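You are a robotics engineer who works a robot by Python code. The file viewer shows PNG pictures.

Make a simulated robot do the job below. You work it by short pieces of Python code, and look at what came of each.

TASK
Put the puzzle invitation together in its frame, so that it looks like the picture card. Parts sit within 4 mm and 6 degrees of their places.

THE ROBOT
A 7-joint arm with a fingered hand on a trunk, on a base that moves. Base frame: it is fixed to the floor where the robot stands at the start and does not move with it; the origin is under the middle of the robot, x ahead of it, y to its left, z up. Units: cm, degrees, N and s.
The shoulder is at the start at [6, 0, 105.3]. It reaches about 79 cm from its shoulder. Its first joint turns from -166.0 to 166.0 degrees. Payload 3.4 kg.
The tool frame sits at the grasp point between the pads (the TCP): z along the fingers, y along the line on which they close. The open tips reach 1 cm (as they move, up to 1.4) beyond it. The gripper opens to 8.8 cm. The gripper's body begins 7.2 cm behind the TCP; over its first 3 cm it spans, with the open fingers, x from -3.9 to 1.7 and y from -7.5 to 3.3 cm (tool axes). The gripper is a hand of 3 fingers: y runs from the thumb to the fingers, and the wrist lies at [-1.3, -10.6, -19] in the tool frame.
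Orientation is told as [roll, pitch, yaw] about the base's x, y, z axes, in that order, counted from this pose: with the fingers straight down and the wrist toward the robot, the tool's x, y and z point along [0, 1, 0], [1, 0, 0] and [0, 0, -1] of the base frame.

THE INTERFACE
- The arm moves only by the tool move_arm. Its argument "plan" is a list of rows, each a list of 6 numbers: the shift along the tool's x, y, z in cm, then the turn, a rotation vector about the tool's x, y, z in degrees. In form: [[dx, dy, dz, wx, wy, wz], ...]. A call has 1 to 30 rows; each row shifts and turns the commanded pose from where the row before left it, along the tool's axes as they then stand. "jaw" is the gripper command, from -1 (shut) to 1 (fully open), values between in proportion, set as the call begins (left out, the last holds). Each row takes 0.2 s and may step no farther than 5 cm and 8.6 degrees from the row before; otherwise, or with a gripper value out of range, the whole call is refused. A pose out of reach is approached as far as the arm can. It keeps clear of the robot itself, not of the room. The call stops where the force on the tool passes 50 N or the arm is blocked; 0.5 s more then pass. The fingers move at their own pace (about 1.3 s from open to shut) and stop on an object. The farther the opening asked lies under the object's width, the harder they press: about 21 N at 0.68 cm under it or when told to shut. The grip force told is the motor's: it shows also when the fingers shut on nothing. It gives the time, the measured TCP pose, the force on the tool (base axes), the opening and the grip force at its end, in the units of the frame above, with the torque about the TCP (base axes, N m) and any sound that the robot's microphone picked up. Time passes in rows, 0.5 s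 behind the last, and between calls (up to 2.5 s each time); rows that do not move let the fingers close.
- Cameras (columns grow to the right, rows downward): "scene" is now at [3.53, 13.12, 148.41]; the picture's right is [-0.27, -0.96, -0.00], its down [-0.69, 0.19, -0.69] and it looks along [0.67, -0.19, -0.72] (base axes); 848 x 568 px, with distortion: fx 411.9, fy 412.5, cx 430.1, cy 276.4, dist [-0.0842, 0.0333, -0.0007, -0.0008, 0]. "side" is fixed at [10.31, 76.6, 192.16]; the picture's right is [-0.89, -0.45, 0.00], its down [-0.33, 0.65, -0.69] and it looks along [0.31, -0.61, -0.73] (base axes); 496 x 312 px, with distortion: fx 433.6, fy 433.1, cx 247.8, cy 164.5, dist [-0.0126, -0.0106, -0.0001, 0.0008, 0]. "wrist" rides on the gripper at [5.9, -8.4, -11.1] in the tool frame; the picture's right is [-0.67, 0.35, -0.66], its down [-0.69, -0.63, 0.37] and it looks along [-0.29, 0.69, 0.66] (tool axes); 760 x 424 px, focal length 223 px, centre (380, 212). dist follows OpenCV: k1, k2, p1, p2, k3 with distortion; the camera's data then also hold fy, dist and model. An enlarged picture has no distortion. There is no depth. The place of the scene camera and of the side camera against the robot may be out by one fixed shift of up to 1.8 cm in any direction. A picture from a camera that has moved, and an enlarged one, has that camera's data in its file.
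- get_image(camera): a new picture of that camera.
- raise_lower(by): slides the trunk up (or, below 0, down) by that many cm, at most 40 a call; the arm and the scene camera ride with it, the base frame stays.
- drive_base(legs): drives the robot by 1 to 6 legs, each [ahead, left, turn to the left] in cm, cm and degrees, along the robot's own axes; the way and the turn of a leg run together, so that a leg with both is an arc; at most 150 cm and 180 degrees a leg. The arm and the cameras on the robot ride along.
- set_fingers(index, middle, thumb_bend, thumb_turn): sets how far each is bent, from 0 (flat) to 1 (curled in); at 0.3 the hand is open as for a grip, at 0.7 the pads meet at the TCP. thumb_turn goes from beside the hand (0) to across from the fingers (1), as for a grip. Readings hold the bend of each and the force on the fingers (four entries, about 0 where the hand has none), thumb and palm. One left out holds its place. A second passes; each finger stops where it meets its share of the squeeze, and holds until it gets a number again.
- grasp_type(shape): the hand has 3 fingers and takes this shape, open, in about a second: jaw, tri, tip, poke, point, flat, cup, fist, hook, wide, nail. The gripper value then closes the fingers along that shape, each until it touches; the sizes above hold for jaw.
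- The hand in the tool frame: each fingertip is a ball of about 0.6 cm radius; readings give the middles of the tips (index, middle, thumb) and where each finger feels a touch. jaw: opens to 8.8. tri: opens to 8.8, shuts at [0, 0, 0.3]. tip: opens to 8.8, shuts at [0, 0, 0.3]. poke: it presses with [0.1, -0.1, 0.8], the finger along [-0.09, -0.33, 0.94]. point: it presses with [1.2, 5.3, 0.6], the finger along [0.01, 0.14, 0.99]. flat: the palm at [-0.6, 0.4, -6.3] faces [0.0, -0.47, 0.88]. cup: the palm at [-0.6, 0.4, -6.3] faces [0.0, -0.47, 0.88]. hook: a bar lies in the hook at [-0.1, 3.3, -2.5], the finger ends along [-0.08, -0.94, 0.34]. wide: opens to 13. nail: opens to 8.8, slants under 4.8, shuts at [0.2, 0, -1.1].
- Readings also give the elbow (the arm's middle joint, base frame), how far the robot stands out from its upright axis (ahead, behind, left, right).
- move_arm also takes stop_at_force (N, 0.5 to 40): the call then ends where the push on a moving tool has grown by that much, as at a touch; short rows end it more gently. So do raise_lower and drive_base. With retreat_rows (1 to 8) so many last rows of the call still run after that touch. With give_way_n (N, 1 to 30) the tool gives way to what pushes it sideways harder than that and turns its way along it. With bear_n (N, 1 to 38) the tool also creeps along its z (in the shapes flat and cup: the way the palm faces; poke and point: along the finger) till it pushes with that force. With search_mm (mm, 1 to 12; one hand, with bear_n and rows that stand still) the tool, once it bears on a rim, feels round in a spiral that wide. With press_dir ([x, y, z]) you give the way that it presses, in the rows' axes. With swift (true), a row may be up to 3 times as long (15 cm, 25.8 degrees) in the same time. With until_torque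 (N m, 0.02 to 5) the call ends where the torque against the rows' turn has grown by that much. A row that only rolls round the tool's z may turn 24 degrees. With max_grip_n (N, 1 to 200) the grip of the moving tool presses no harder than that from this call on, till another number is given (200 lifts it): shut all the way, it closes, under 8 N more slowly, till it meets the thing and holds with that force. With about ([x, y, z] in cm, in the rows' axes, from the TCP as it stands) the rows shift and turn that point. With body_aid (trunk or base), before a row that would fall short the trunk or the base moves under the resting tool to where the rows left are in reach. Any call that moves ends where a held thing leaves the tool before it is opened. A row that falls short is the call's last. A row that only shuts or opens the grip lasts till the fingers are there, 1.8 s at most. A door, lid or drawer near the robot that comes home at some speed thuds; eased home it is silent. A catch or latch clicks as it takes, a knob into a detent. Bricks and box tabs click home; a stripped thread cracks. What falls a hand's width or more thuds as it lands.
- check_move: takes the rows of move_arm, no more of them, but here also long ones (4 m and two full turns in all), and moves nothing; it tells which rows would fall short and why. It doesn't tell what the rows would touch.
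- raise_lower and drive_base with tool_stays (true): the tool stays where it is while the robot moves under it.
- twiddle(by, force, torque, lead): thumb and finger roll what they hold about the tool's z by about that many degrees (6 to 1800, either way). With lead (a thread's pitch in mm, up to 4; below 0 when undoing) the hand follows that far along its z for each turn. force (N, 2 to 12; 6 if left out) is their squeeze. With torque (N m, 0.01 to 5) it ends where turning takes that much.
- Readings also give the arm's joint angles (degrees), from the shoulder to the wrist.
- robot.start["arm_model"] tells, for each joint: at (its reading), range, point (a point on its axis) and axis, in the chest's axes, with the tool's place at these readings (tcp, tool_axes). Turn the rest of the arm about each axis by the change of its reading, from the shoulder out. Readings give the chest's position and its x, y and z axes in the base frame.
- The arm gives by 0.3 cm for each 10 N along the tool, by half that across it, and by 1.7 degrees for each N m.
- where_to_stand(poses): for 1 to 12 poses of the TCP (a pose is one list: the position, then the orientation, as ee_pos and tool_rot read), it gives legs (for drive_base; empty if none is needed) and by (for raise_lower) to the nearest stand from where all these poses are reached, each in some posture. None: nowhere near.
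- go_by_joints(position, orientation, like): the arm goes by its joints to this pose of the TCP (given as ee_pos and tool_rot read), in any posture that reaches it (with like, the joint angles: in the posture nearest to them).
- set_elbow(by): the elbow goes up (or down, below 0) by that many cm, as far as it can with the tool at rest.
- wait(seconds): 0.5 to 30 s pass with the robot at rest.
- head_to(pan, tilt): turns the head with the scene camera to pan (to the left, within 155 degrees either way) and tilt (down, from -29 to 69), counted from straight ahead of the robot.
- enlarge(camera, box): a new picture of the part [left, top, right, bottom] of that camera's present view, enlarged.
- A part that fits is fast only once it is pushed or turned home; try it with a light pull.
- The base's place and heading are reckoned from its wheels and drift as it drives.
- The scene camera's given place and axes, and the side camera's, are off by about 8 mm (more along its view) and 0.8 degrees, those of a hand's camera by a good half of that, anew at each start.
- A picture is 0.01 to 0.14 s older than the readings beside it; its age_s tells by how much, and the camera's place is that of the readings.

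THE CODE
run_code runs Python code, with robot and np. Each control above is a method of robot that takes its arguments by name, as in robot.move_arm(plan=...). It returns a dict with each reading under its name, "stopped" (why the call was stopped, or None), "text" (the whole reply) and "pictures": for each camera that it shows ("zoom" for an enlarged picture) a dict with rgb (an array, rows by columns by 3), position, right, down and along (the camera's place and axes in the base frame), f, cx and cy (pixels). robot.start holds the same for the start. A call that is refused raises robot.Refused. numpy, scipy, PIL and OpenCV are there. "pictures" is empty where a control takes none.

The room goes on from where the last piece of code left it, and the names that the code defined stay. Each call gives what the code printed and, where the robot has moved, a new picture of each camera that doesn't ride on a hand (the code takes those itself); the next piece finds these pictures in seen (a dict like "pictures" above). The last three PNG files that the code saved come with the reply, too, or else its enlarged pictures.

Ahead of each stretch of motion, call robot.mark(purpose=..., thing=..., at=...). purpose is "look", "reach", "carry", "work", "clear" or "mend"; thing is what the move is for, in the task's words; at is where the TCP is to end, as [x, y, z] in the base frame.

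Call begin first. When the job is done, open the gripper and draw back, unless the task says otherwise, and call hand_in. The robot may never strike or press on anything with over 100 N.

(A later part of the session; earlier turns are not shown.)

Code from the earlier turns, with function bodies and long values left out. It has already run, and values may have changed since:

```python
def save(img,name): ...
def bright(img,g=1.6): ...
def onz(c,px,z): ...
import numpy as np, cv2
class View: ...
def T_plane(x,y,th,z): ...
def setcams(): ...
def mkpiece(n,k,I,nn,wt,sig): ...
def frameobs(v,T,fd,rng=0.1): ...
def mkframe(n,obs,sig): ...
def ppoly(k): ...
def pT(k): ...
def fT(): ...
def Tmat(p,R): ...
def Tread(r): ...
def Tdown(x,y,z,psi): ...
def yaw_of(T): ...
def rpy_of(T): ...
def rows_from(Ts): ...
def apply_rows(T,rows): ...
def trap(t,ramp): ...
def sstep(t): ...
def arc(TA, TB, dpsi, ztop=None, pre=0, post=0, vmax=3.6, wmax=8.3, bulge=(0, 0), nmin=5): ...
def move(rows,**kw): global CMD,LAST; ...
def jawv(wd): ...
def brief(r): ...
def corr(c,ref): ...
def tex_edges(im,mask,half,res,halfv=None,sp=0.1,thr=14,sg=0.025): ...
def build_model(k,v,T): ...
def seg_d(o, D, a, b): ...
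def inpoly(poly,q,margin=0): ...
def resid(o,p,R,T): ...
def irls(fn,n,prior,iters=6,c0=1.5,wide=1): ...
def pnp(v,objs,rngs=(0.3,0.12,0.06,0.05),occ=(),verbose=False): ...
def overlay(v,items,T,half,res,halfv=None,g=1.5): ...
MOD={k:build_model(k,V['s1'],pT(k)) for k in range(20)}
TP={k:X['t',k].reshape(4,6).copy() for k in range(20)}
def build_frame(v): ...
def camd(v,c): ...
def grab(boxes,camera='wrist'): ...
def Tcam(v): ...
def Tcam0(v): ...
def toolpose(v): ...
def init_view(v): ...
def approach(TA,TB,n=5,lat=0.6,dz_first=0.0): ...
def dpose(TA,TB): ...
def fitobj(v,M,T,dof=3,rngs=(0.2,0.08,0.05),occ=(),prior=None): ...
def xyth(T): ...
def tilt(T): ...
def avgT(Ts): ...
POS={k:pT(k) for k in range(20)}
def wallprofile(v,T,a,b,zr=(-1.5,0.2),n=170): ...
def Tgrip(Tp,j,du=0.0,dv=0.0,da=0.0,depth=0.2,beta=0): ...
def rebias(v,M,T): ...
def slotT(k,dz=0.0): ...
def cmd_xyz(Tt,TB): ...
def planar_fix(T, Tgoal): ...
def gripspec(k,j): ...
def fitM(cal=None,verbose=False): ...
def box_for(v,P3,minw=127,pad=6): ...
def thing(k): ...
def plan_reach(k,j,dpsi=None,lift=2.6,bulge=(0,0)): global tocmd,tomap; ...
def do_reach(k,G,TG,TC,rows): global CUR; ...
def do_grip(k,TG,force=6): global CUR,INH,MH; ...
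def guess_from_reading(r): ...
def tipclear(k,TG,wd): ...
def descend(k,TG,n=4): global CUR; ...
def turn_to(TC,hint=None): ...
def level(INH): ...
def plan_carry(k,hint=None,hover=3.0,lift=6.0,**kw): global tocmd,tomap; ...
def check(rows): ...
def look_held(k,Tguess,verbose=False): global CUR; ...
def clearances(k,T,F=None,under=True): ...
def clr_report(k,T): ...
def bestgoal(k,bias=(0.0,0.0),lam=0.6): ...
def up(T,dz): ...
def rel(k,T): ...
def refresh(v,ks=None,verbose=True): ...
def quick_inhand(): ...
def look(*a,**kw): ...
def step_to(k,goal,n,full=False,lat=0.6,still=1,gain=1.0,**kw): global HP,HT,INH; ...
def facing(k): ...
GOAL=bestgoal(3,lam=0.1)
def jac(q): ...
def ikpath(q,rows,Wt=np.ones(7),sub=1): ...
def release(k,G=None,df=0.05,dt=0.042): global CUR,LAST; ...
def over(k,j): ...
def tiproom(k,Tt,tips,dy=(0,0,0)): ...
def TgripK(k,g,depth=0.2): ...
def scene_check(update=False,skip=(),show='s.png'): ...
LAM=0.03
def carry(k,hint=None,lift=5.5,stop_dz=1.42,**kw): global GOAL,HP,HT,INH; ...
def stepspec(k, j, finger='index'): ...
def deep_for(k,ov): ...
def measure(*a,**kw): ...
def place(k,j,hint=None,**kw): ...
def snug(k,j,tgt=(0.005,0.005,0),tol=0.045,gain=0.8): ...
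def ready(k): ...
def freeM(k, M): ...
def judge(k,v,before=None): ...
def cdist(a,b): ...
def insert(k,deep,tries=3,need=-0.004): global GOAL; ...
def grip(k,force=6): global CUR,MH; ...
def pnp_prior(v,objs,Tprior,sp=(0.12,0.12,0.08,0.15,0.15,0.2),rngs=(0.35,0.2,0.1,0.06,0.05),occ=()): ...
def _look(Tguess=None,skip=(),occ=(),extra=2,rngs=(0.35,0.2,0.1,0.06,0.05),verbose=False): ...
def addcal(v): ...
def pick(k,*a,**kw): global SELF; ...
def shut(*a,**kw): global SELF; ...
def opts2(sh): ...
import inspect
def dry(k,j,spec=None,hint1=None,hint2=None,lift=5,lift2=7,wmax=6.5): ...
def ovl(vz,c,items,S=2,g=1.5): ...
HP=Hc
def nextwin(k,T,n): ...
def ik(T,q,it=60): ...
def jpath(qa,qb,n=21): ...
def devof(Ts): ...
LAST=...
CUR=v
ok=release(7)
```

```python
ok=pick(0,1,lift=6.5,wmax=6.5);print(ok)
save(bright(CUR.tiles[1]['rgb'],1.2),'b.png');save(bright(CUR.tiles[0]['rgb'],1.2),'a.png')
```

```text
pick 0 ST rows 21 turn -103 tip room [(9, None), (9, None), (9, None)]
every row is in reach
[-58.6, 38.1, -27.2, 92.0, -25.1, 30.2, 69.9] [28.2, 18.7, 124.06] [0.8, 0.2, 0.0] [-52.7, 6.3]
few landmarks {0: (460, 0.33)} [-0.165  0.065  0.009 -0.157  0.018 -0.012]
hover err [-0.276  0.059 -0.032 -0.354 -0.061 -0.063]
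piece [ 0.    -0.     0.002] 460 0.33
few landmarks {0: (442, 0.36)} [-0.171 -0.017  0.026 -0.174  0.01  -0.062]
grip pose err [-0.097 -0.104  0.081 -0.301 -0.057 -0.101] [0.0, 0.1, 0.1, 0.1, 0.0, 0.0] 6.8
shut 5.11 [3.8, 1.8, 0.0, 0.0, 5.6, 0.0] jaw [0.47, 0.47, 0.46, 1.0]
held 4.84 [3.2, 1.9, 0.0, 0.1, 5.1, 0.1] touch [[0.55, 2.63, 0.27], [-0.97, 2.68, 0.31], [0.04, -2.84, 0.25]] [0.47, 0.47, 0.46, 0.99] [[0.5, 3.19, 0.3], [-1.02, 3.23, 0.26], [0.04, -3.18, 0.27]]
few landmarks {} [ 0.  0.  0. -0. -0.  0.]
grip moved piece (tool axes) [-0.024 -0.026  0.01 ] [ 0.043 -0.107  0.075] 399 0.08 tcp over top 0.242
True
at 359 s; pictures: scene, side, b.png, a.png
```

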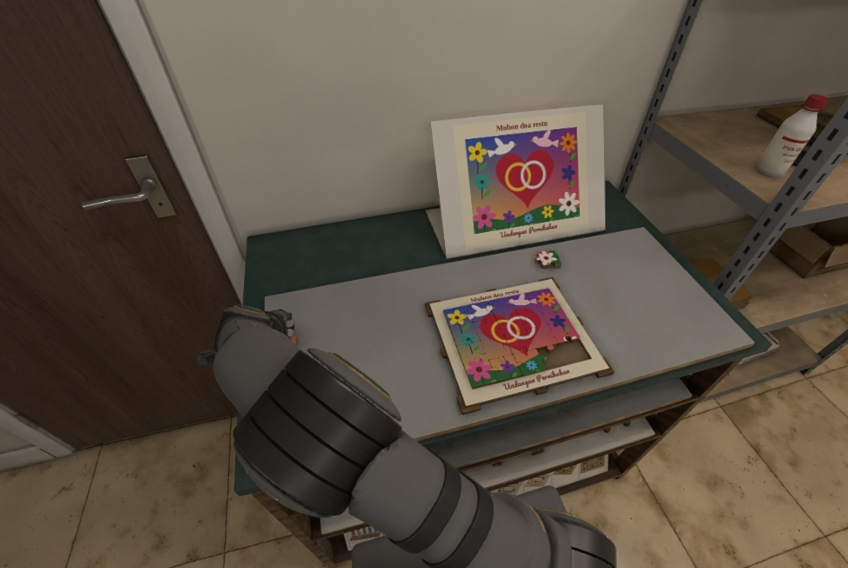

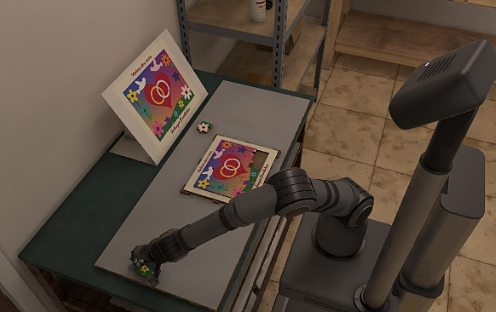

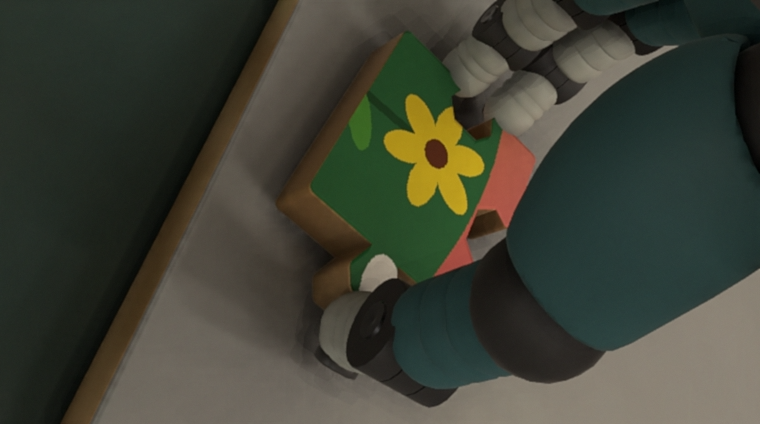

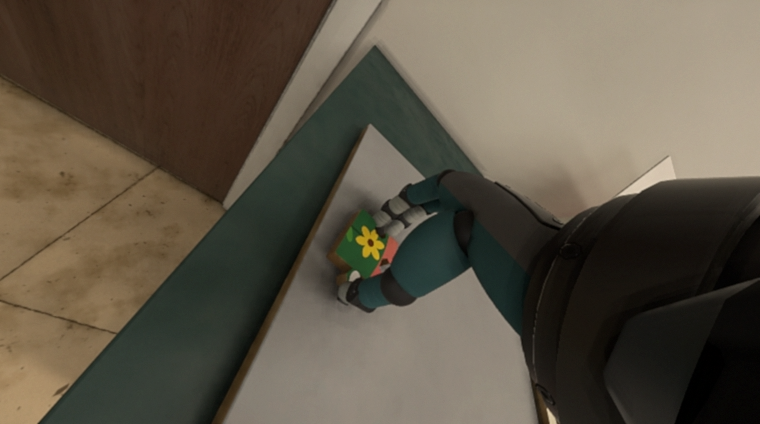

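```python
vs=scene_check(update=True,skip=(0,),show='s2.png')
ok=carry(0,None,lift=6,wmax=6.0);print(ok,rel(0,HP),clr_report(0,HP))
if ok:
    d=deep_for(0,over(0,1))+0.02;print(over(0,1),d);ok=insert(0,d,tries=3,need=-0.012);refresh(CUR);print(ok,rel(0,HP),clr_report(0,HP));print(ready(0))
    print('next window',nextwin(0,T_plane(*xyth(HP),slotT(0)[2,3]),11))
save(bright(CUR.tiles[1]['rgb'],1.2),'b.png')
```

```text
10 (0, 0) had [ 0.037  0.035 -0.009] scene [ 0.035  0.036 -0.016] 421 0.32
17 (0, 1) had [ 0.046  0.035 -0.315] scene [ 0.047  0.028 -0.121] 454 0.23
15 (0, 2) had [ 0.013 -0.034  0.32 ] scene [ 0.03  -0.013 -0.295] 329 0.68
19 (0, 3) had [0.023 0.024 0.039] scene [0.024 0.022 0.037] 423 0.41
3 (0, 4) had [0.02  0.006 0.06 ] scene [0.023 0.002 0.051] 479 0.14
5 (1, 0) had [ 0.074  0.033 -0.319] scene [ 0.072  0.033 -0.345] 486 0.36
16 (1, 1) had [ 0.006  0.002 -0.178] scene [ 0.018  0.005 -0.324] 355 0.27
8 (1, 2) had [ 0.032 -0.009 -0.5  ] scene [ 0.034 -0.01  -0.532] 504 0.2
6 (1, 3) had [ 0.033 -0.028 -0.268] scene [ 0.035 -0.03  -0.249] 386 0.48
12 (1, 4) had [ 0.071 -0.    -0.074] scene [ 0.072 -0.003 -0.118] 403 0.33
13 (2, 2) had [0.045 0.003 0.182] scene [ 0.047 -0.     0.126] 472 0.34
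18 (2, 3) had [0.069 0.011 0.218] scene [0.069 0.009 0.227] 353 0.23
4 (2, 4) had [0.082 0.    0.505] scene [ 0.085 -0.     0.48 ] 430 0.38
1 (2, 1) had [ 0.003  0.013 -0.252] scene [ 0.072  0.047 -0.243] 269 0.62
9 (2, 0) had [0.069 0.012 0.304] scene [0.075 0.02  0.195] 432 0.42
2 (3, 0) had [ 0.092  0.045 -0.241] scene [ 0.099  0.049 -0.341] 520 0.27
14 (3, 1) had [ 0.074  0.035 -0.544] scene [ 0.072  0.033 -0.452] 474 0.3
7 (3, 2) had [ 0.057  0.003 -0.427] scene [ 0.055  0.002 -0.424] 484 0.15
carry rows 22 turn 100
every row is in reach
[65.1, 40.1, 28.5, 87.7, 11.5, 80.7, -132.7] [30.32, -12.72, 123.36] [3.3, 1.9, 0.0, 0.1, 5.1, 0.0] [-52.7, 6.3]
hover err [ 0.046 -0.188  0.076  0.16  -0.071  0.061] slip [ 0.011  0.02  -0.045  0.102 -0.099 -0.32 ] 356 0.15
   update 15 [ 0.013 -0.034  0.32 ] -> [ 0.041 -0.052  0.519] 208 0.73
goal [ 0.046 -0.013  0.289] {'U': 0.037, 'L': 0.035, 'D': 0.082}
cmd [ 0.026  0.063 -1.587 -0.183  0.134  0.578] exec err [ 0.026  0.082 -0.014 -0.302 -0.083 -0.087] slip [-0.    -0.     0.001  0.03  -0.041  0.003]
   piece vs slot [ 0.101 -0.035  1.43  -0.207 -0.139  0.235] clr {'U': 0.002, 'L': -0.027, 'D': 0.142} F [0.3, 0.1, -0.4] [3.3, 1.8, 5.0] 0.15 353
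True [ 0.101 -0.035  1.43  -0.207 -0.139  0.235] {'U': 0.002, 'L': -0.027, 'D': 0.142}
p- 0.7711039720133437
cmd [-0.042  0.015 -0.12   0.     0.     0.   ] exec err [-0.016 -0.041  0.06  -0.006 -0.013 -0.012] slip [-0.001 -0.002  0.002  0.003  0.034  0.007]
   piece vs slot [ 0.039 -0.058  1.371 -0.207 -0.117  0.23 ] clr {'U': -0.012, 'L': 0.024, 'D': 0.08} F [0.5, 0.2, -0.5] [3.3, 1.8, 5.1] 0.14 335
cmd [-0.     0.035 -0.061  0.     0.     0.   ] exec err [ 0.03   0.007 -0.04   0.015  0.006  0.004] slip [ 0.     0.    -0.    -0.008 -0.013 -0.005]
   piece vs slot [ 0.073 -0.019  1.27  -0.2   -0.125  0.229] clr {'U': 0.032, 'L': 0.005, 'D': 0.114} F [0.1, -0.2, 0.1] [3.3, 1.7, 5.1] 0.15 350
cmd [-0.015  0.004 -0.499  0.     0.     0.   ] exec err [ 0.027  0.095  0.023 -0.018 -0.022 -0.012] slip [-0.001 -0.002  0.002 -0.005 -0.072 -0.025]
   piece vs slot [ 0.094  0.076  0.796 -0.233 -0.215  0.191] clr {'U': -0.032, 'L': -0.044, 'D': 0.138} F [0.0, -1.2, 0.2] [3.2, 1.8, 5.1] 0.13 356
   update 19 [0.024 0.022 0.037] -> [0.029 0.056 0.493] 220 0.5
   update 7 [ 0.055  0.002 -0.424] -> [0.055 0.018 0.007] 192 0.37
True [ 0.094  0.076  0.796 -0.233 -0.215  0.191] {'U': -0.032, 'L': -0.015, 'D': 0.138}
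ready False [ 0.094  0.076  0.796 -0.233 -0.215  0.191] {'U': -0.032, 'L': -0.015, 'D': 0.138}
False
next window (array([ 0.06 ,  0.038, -0.925]), {'U': 0.018, 'L': 0.018, 'D': 0.072, 'R': 0.051})
at 368 s; pictures: scene, side, s2.png, b.png
```

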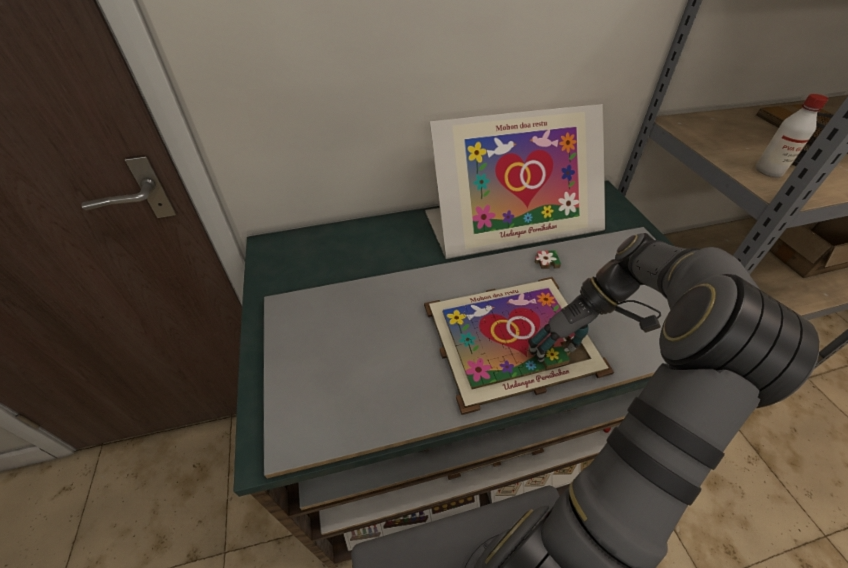

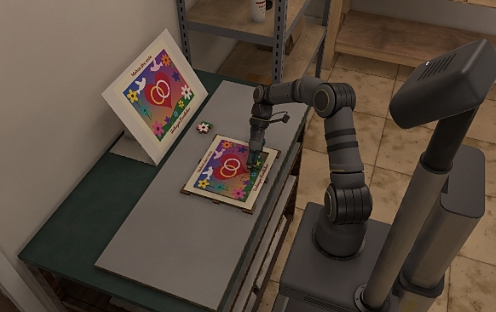

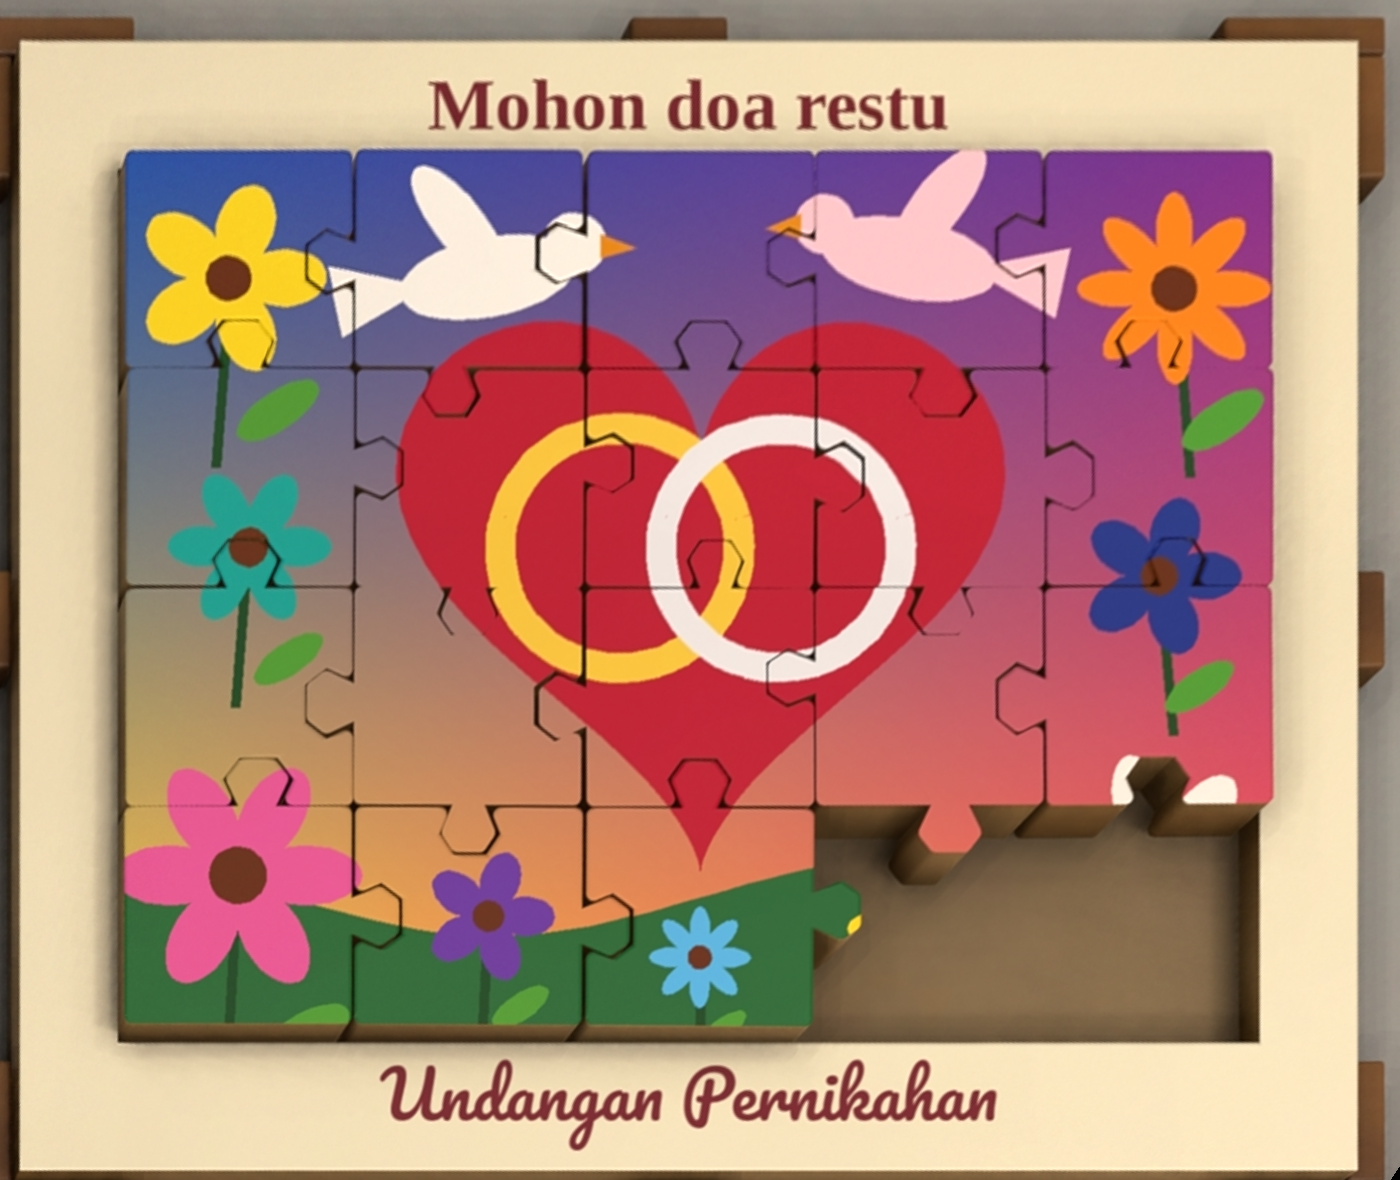

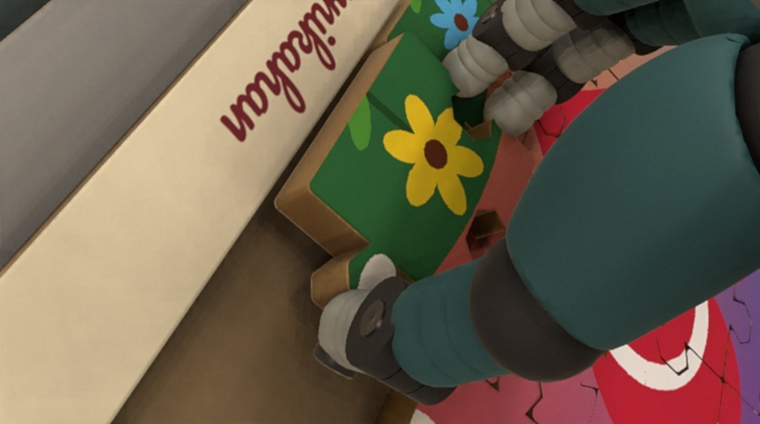

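```python
for t in ((0.07,0.03,0.2),(0.07,0.0,0.2),(0.05,0.02,0.2),(0.09,0.02,0.2)):
    print(t,nextwin(0,slotT(0)@T_plane(*t,0),11))
r=step_to(0,slotT(0,0.80)@T_plane(0.06,0.02,0.19,0),1,lat=1,gain=0.6);refresh(CUR);print(ready(0))
print('next window',nextwin(0,T_plane(*xyth(HP),slotT(0)[2,3]),11))
save(bright(CUR.tiles[1]['rgb'],1.2),'b.png')
```

```text
(0.07, 0.03, 0.2) (array([ 0.067,  0.004, -0.332]), {'U': 0.034, 'L': 0.035, 'D': 0.101, 'R': 0.038})
(0.07, 0.0, 0.2) (array([ 0.074, -0.007, -0.073]), {'U': 0.036, 'L': 0.04, 'D': 0.118, 'R': 0.037})
(0.05, 0.02, 0.2) (array([ 0.058, -0.006, -0.138]), {'U': 0.032, 'L': 0.034, 'D': 0.1, 'R': 0.036})
(0.09, 0.02, 0.2) (array([ 0.074,  0.009, -0.347]), {'U': 0.027, 'L': 0.028, 'D': 0.107, 'R': 0.043})
cmd [-0.02  -0.033  0.004 -0.    -0.    -0.002] exec err [ 0.01   0.032 -0.04   0.001  0.017  0.003] slip [ 0.    -0.001  0.001 -0.005 -0.037  0.002]
   piece vs slot [ 0.084  0.075  0.761 -0.238 -0.235  0.194] clr {'U': -0.026, 'L': -0.012, 'D': 0.128} F [0.1, 0.3, -0.3] [3.3, 1.7, 5.1] 0.13 353
ready False [ 0.084  0.075  0.761 -0.238 -0.235  0.194] {'U': -0.026, 'L': -0.012, 'D': 0.128}
False
next window (array([ 0.059,  0.031, -0.862]), {'U': 0.022, 'L': 0.022, 'D': 0.072, 'R': 0.046})
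at 369 s; pictures: scene, side, b.png
```

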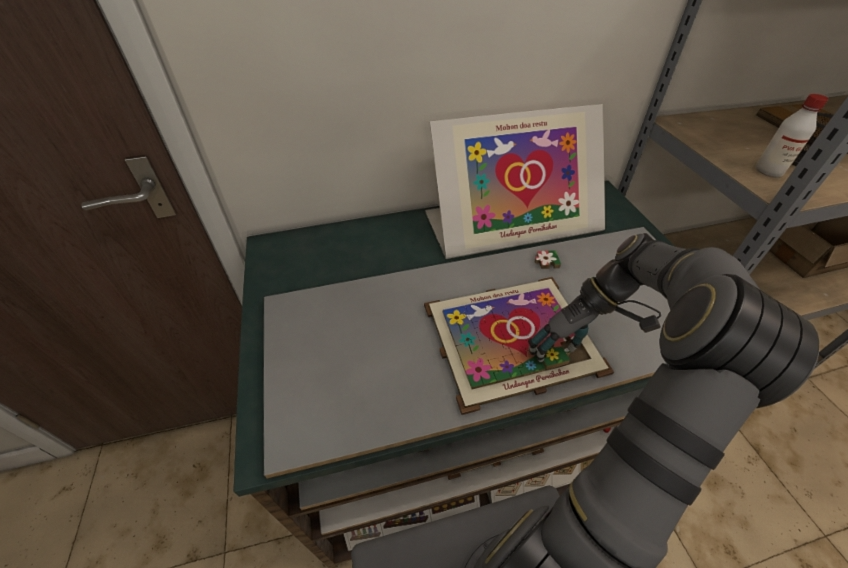

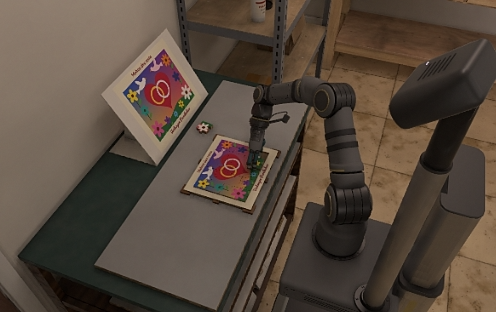

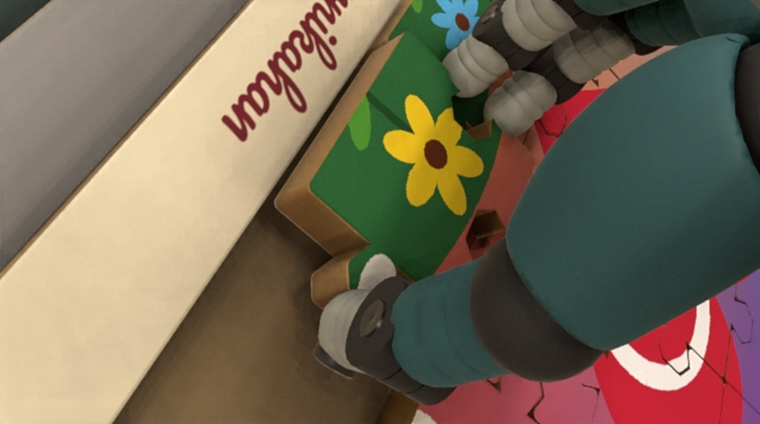

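```python
ok=release(0);print(ok)
save(bright(CUR.tiles[1]['rgb'],1.2),'b.png')
REM=[11]
if ok:
    g=bestgoal(11,lam=LAM);print(rel(11,g)[[0,1,5]],clr_report(11,g),gripspec(11,3),TP[11])
    rows,rows2,a,b=dry(11,3,None,None,None,lift=6,lift2=6)
    q0=np.array(LAST['joint angles']);print(np.round(ikpath(q0,rows+rows2)[::4]))
```

```text
released 0 from [ 0.084  0.075  0.761 -0.238 -0.235  0.194] to [ 0.094 -0.014 -0.034  0.194 -0.078  0.615] 355 0.16 fingers [0.0, 0.0, 0.1, 0.0, 0.1, 0.0] 6.13
   update 6 [ 0.035 -0.03  -0.249] -> [ 0.047 -0.025 -0.314] 306 0.61
   update 12 [ 0.072 -0.003 -0.118] -> [ 0.06  -0.008  0.125] 360 0.73
   update 7 [0.055 0.018 0.007] -> [0.06  0.046 0.066] 254 0.45
SEATED [ 0.079 -0.039  0.569] 0.23 {'U': 0.022, 'L': 0.016, 'D': 0.104}
True
[ 0.092 -0.027  0.104] {'U': 0.026, 'L': 0.017, 'D': 0.135, 'R': 0.017} {'j': 3, 'du': np.float64(0.1), 'dv': np.float64(0.6975950860585869), 'da': np.float64(0.0), 'wd': np.float64(4.545723064025751), 'typ': 'FS'} [[0.051 0.354 0.59  0.316 0.556 0.935]
 [0.246 0.424 0.62  0.343 0.539 0.931]
 [0.    0.    0.    0.    0.    0.   ]
 [0.    0.    0.    0.    0.    0.   ]]
dry 11 3 turns -101 -79 rows 21 18
every row is in reach
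every row is in reach
[[  64.   42.   28.   88.   10.   78. -133.]
 [  64.   38.   28.   83.   16.   82. -124.]
 [  61.   42.   25.   76.   22.   71. -105.]
 [  54.   45.   20.   70.   26.   56.  -84.]
 [  43.   50.   11.   61.   24.   43.  -57.]
 [  34.   59.    1.   51.   22.   36.  -36.]
 [  33.   53.   -1.   59.   22.   33.  -33.]
 [  15.   35.  -22.   89.   16.   21.   -3.]
 [ -18.   32.  -54.  108.    8.   21.   32.]
 [ -38.   40.  -73.  119.    9.   27.   55.]]
at 370 s; pictures: scene, side, b.png
```

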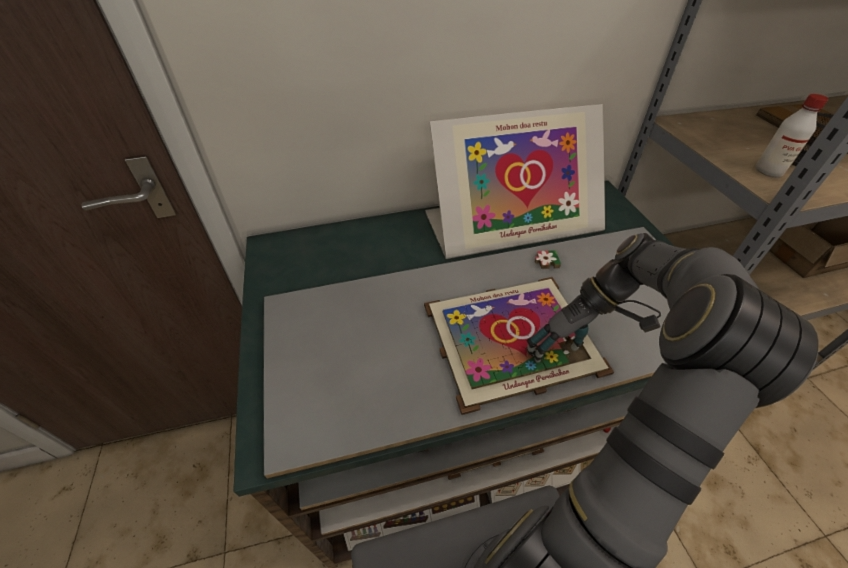

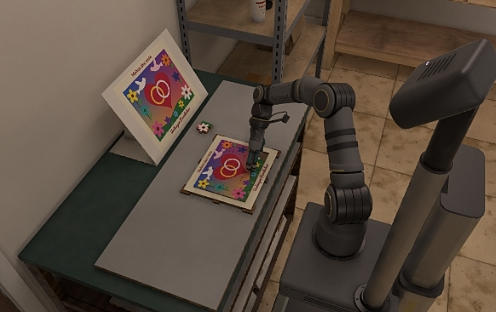

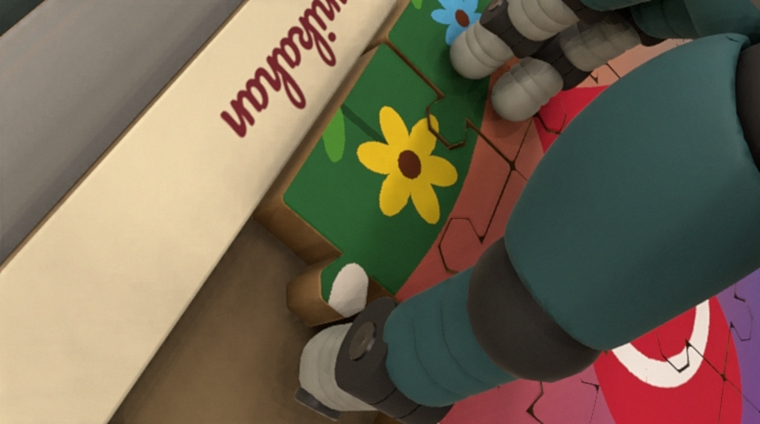

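```python
c=robot.get_image(camera='scene')['pictures']['scene'];v0=View([c],'scene');v0.p=vs.p;v0.R=vs.R;cd=camd(v0,c)
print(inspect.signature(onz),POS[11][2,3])
zt=POS[11][2,3]-1.2
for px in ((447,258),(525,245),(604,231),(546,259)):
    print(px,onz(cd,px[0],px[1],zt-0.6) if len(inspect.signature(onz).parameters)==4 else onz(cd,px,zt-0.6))
```

```text
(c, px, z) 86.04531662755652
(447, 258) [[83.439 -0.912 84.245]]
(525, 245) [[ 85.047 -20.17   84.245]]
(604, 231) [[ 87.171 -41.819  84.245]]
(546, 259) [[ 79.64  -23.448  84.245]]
at 370 s; pictures: none, as the robot has not moved
```

```python
ok=pick(11,3,lift=6,wmax=6.5);print(ok)
save(bright(CUR.tiles[1]['rgb'],1.2),'b.png');save(bright(CUR.tiles[0]['rgb'],1.2),'a.png')
```

```text
pick 11 FS rows 21 turn -101 tip room [(8.66, 'f'), (8.7, 'f'), (1.34, 'f')]
every row is in reach
[34.6, 58.6, 1.2, 51.4, 21.8, 36.3, -37.0] [39.99, -8.98, 115.82] [-0.7, -0.3, -0.2] [-52.7, 6.3]
few landmarks {3: (102, 0.48), 11: (458, 0.26), 19: (58, 1.82), 'f': (163, 0.54)} [-0.075  0.097 -0.047 -0.253 -0.139  0.013]
hover err [-0.098 -0.055 -0.078 -0.392 -0.121  0.087]
piece [-0.    -0.     0.026] 458 0.27
few landmarks {3: (65, 0.53), 11: (379, 0.27), 19: (26, 2.75), 'f': (119, 0.52)} [ 0.051  0.181 -0.004 -0.205 -0.108  0.087]
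grip pose err [-0.008  0.088 -0.012 -0.266 -0.066  0.131] [0.0, 0.1, 0.1, 0.0, 0.1, 0.1] 6.12
shut 4.11 [3.4, 1.9, 0.1, 0.0, 5.1, 0.1] jaw [0.53, 0.52, 0.5, 1.0]
held 3.92 [3.3, 2.6, 0.0, 0.0, 5.8, 0.0] touch [[0.44, 2.13, 0.3], [-0.88, 2.09, 0.23], [0.02, -2.44, 0.21]] [0.53, 0.53, 0.51, 1.0] [[0.5, 2.56, 0.27], [-0.9, 2.46, 0.31], [0.16, -2.9, 0.31]]
few landmarks {3: (65, 0.49), 19: (26, 2.56), 'f': (122, 0.4)} [-0.001 -0.008 -0.015 -0.098  0.155 -0.035]
grip moved piece (tool axes) [ 0.017 -0.122 -0.005] [ 0.407  0.091 -0.614] 328 0.1 tcp over top 0.12
True
at 379 s; pictures: scene, side, b.png, a.png
```

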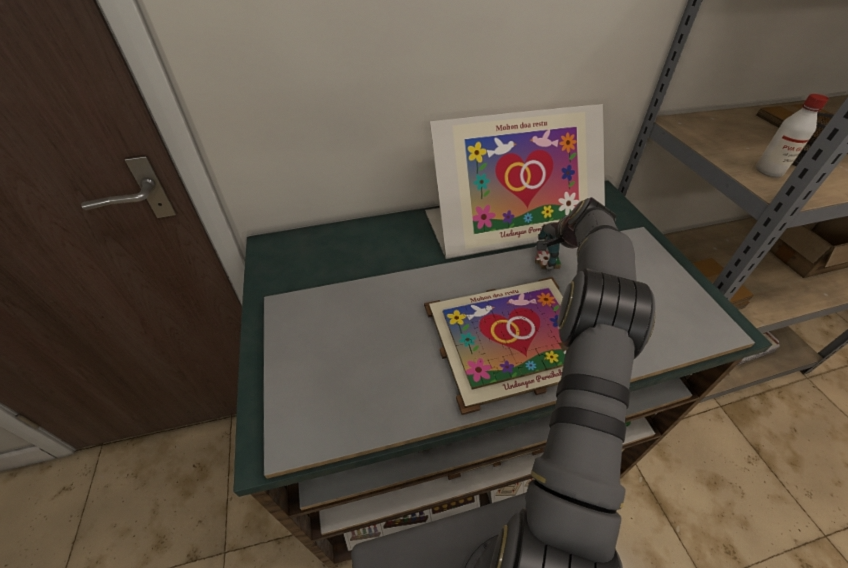

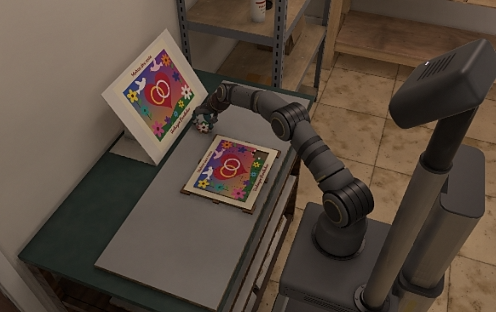

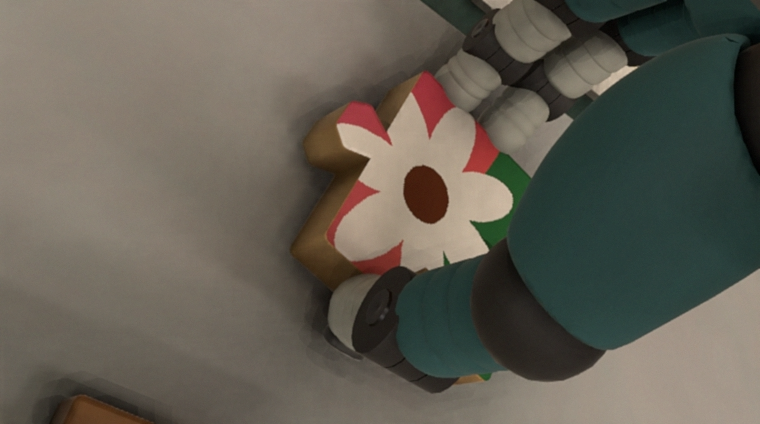

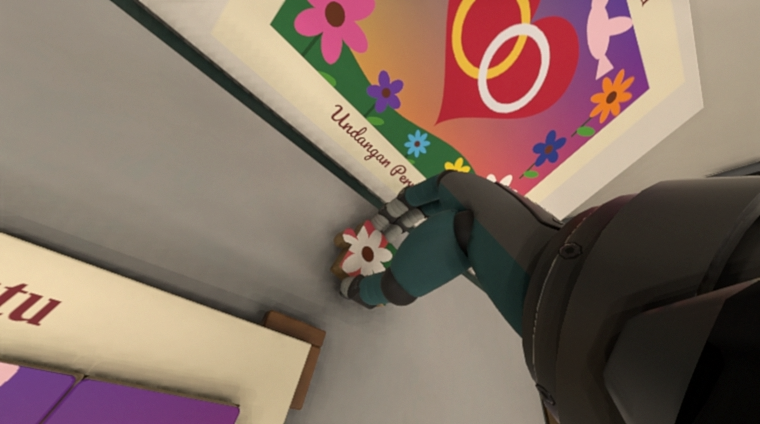

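```python
POS[15]=slotT(15)@T_plane(0.03,-0.013,-0.295,0);POS[19]=slotT(19)@T_plane(0.024,0.022,0.037,0)
RIM=False
ok=carry(11,None,lift=5.5,wmax=6.5);print(ok,rel(11,HP),clr_report(11,HP))
RIM=True;print(clr_report(11,HP),clr_report(11,GOAL))
im=ovl(CUR,CUR.tiles[1],[(up(HP,dz),MOD[11]['poly'],(0,0,255)) for dz in (0,-1.2)]+[(POS[j],MOD[j]['poly'],(0,255,0)) for j in (0,4)],S=2);save(im,'ov.png')
```

```text
carry rows 17 turn -78
every row is in reach
[-38.8, 41.9, -73.6, 120.7, 11.0, 27.8, 56.6] [34.08, 13.43, 124.23] [3.4, 2.6, 0.1, 0.0, 5.8, 0.0] [-52.7, 6.3]
hover err [-0.123  0.03  -0.025 -0.178  0.096  0.087] slip [ 0.013 -0.001 -0.027  0.214  1.04  -0.035] 288 0.14
goal [ 0.097 -0.037  0.287] {'U': 0.028, 'L': 0.029}
cmd [ 0.129 -0.031 -1.522 -0.122 -1.088  0.277] exec err [ 0.066  0.042  0.111 -0.118  0.004 -0.296] slip [ 0.    -0.001 -0.001  0.005 -0.033  0.006]
   piece vs slot [ 0.09   0.028  1.522 -0.198  0.041  0.041] clr {'U': 0.009, 'L': -0.036} F [0.5, -0.4, 0.1] [3.3, 2.5, 5.8] 0.16 292
True [ 0.09   0.028  1.522 -0.198  0.041  0.041] {'U': 0.009, 'L': -0.036}
{'U': 0.009, 'L': -0.036, 'D': 0.134, 'R': 0.069} {'U': 0.028, 'L': 0.029, 'D': 0.133, 'R': -0.001}
at 384 s; pictures: scene, side, ov.png
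```

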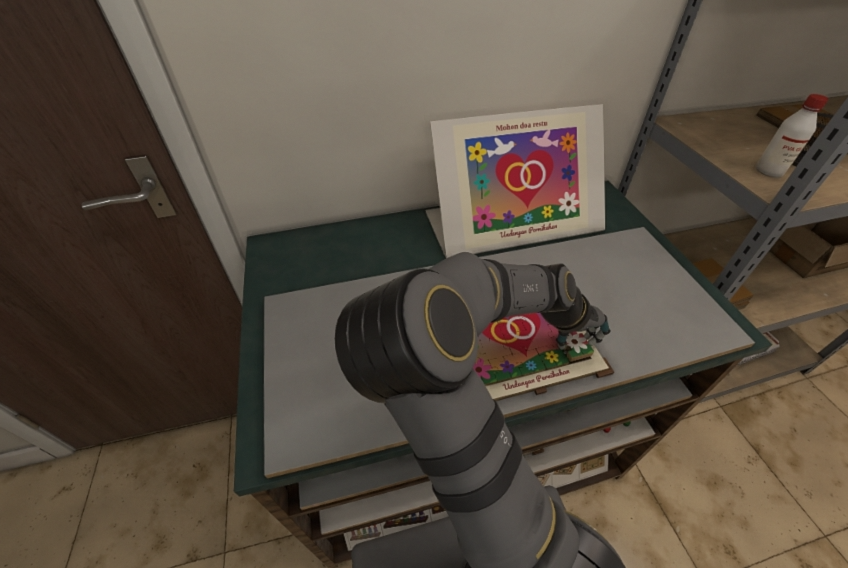

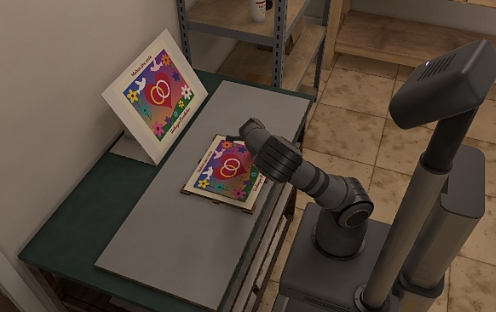

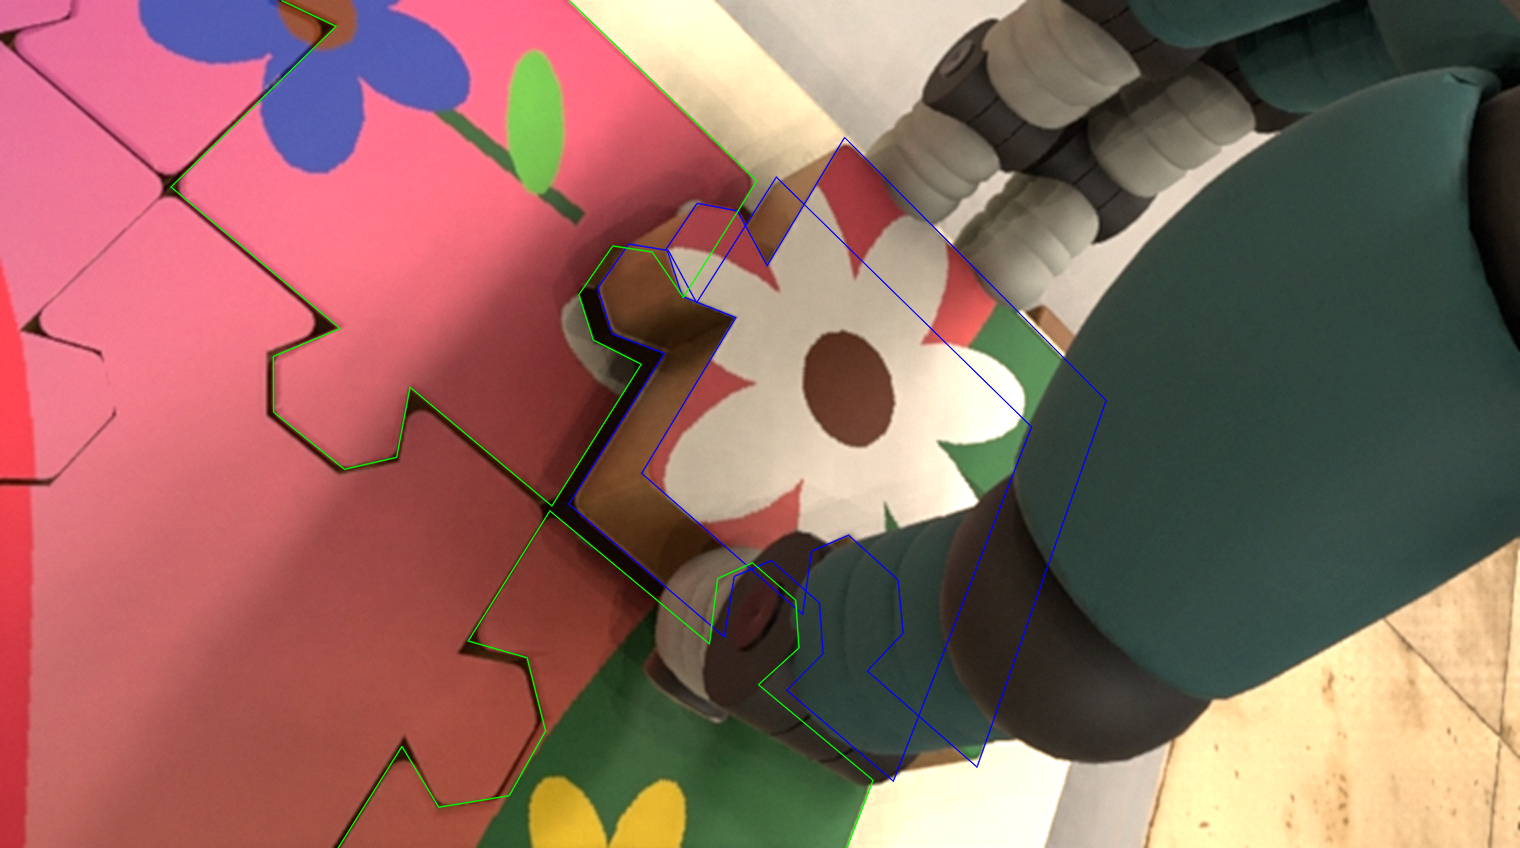

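```python
RIM=False
g=up(GOAL,1.36);y=xyth(HP)[2];g=T_plane(*xyth(g)[:2],y,g[2,3]);r=step_to(11,g,1,lat=1,gain=0.7)
d=deep_for(11,over(11,3))+0.02;print(over(11,3),d);ok=insert(11,d,tries=2,need=-0.012);refresh(CUR)
RIM=True;print(ok,rel(11,HP),clr_report(11,HP));print(ready(11))
save(bright(CUR.tiles[1]['rgb'],1.2),'b.png')
```

```text
cmd [ 0.01  -0.042 -0.162  0.     0.     0.   ] exec err [ 0.008  0.007  0.026  0.016 -0.004  0.011] slip [-0.001 -0.001 -0.001 -0.013 -0.009  0.006]
   piece vs slot [ 0.104 -0.01   1.384 -0.196  0.027  0.057] clr {'U': 0.013, 'L': 0.002} F [-0.7, 0.8, -0.6] [3.2, 2.5, 5.8] 0.15 294
rp 0.9421885709203304
cmd [-0.002 -0.012 -0.442  0.     0.     0.   ] exec err [-0.053 -0.083 -0.035  0.033 -0.045 -0.036] slip [ 0.002  0.003 -0.     0.109 -0.076  0.101]
   piece vs slot [ 0.042 -0.095  0.906 -0.068 -0.108  0.121] clr {'U': -0.04, 'L': -0.036} F [-0.6, -0.2, 1.1] [3.3, 2.3, 6.1] 0.15 297
   update 4 [ 0.085 -0.     0.48 ] -> [ 0.076 -0.02   0.711] 303 0.33
   update 0 [ 0.079 -0.039  0.569] -> [ 0.063 -0.039 -0.061] 374 0.36
True [ 0.042 -0.095  0.906 -0.068 -0.108  0.121] {'U': -0.013, 'L': 0.007, 'D': 0.086, 'R': -0.054}
ready False [ 0.042 -0.095  0.906 -0.068 -0.108  0.121] {'U': -0.013, 'L': 0.007, 'D': 0.086, 'R': -0.054}
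False
at 386 s; pictures: scene, side, b.png
```

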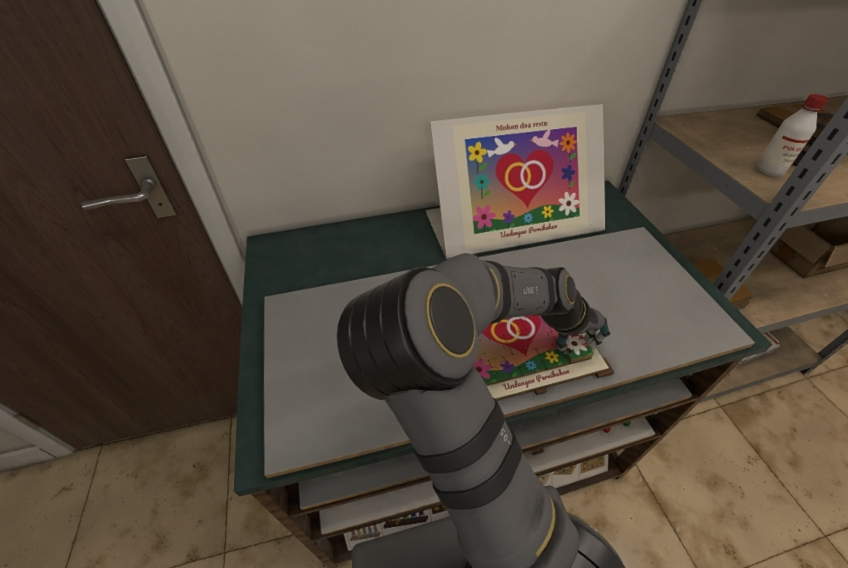

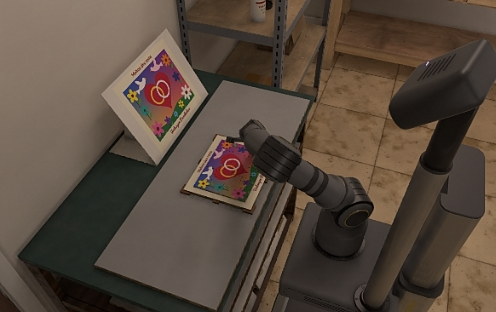

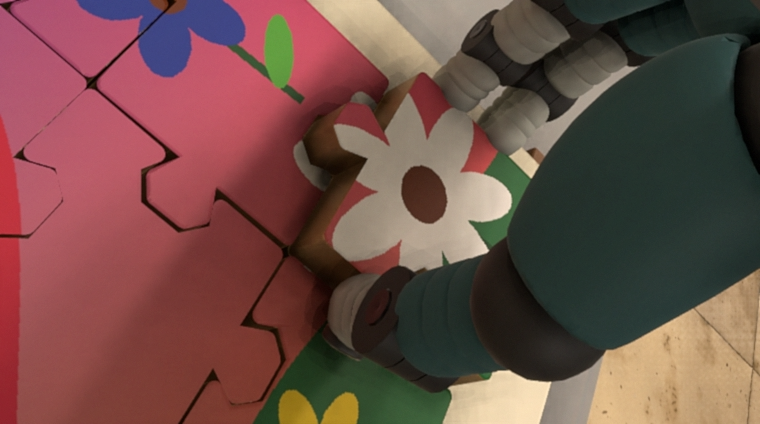

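```python
r=step_to(11,slotT(11,0.94)@T_plane(0.06,0.03,0.12,0),1,lat=1,gain=0.8);refresh(CUR);print(ready(11))
save(bright(CUR.tiles[1]['rgb'],1.2),'b.png')
```

```text
cmd [ 0.002  0.102  0.034  0.     0.    -0.001] exec err [-0.009 -0.076 -0.041 -0.015  0.014  0.021] slip [ 0.001 -0.001  0.002 -0.058  0.086 -0.147]
   piece vs slot [ 0.038 -0.07   0.901 -0.131 -0.001 -0.006] clr {'U': 0.001, 'L': 0.015, 'D': 0.085, 'R': -0.026} F [-0.1, 0.0, 0.0] [3.5, 2.4, 6.2] 0.14 296
   update 4 [ 0.076 -0.02   0.711] -> [ 0.09  -0.038  0.274] 308 0.42
ready False [ 0.038 -0.07   0.901 -0.131 -0.001 -0.006] {'U': 0.001, 'L': 0.015, 'D': 0.085, 'R': -0.026}
False
at 387 s; pictures: scene, side, b.png
```

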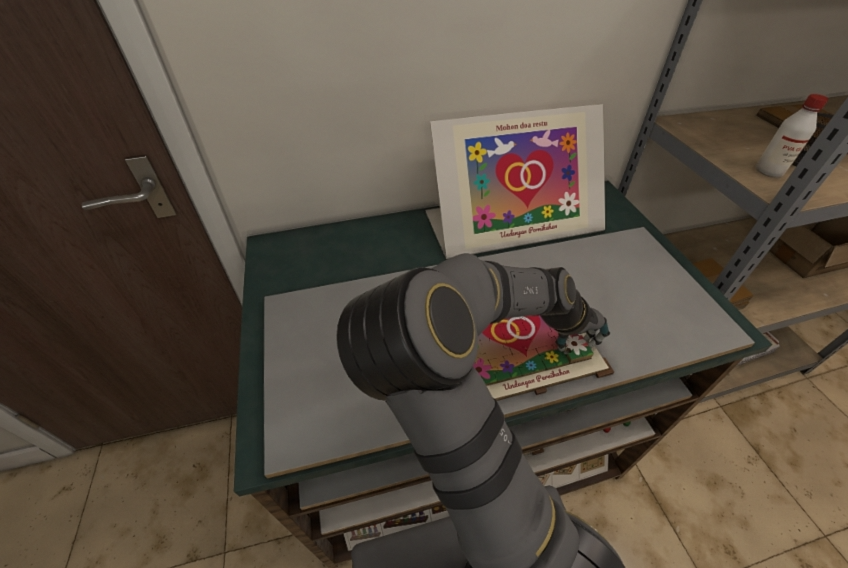

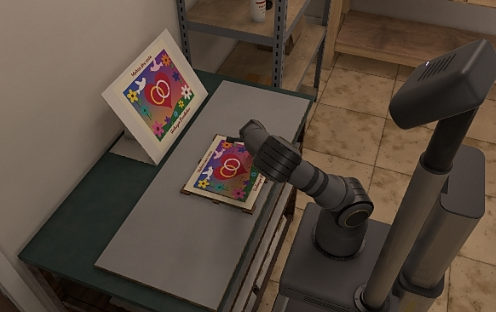

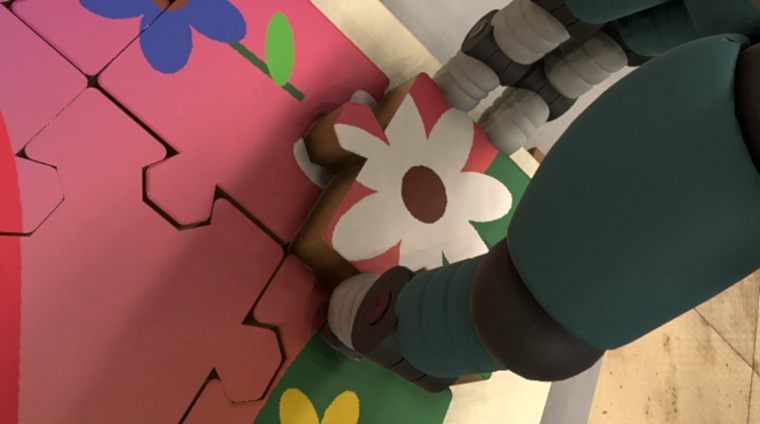

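```python
r=step_to(11,slotT(11,0.94)@T_plane(0.06,0.03,0.0,0),1,lat=1,gain=0.55);refresh(CUR);print(ready(11))
save(bright(CUR.tiles[1]['rgb'],1.2),'b.png')
```

```text
cmd [ 0.006  0.057  0.039 -0.     0.     0.006] exec err [-0.023  0.1    0.021 -0.01   0.038  0.007] slip [ 0.001 -0.002  0.    -0.017  0.044 -0.022]
   piece vs slot [ 0.038  0.086  0.962 -0.149  0.083 -0.015] clr {'U': -0.093, 'L': -0.076, 'D': 0.083, 'R': 0.129} F [0.9, -0.1, -0.4] [3.5, 2.5, 5.9] 0.15 292
   update 4 [ 0.09  -0.038  0.274] -> [ 0.066  0.026 -0.77 ] 309 0.32
   update 0 [ 0.063 -0.039 -0.061] -> [ 0.058  0.037 -0.099] 370 0.36
ready False [ 0.038  0.086  0.962 -0.149  0.083 -0.015] {'U': 0.001, 'L': -0.002, 'D': 0.083, 'R': 0.129}
False
at 387 s; pictures: scene, side, b.png
```

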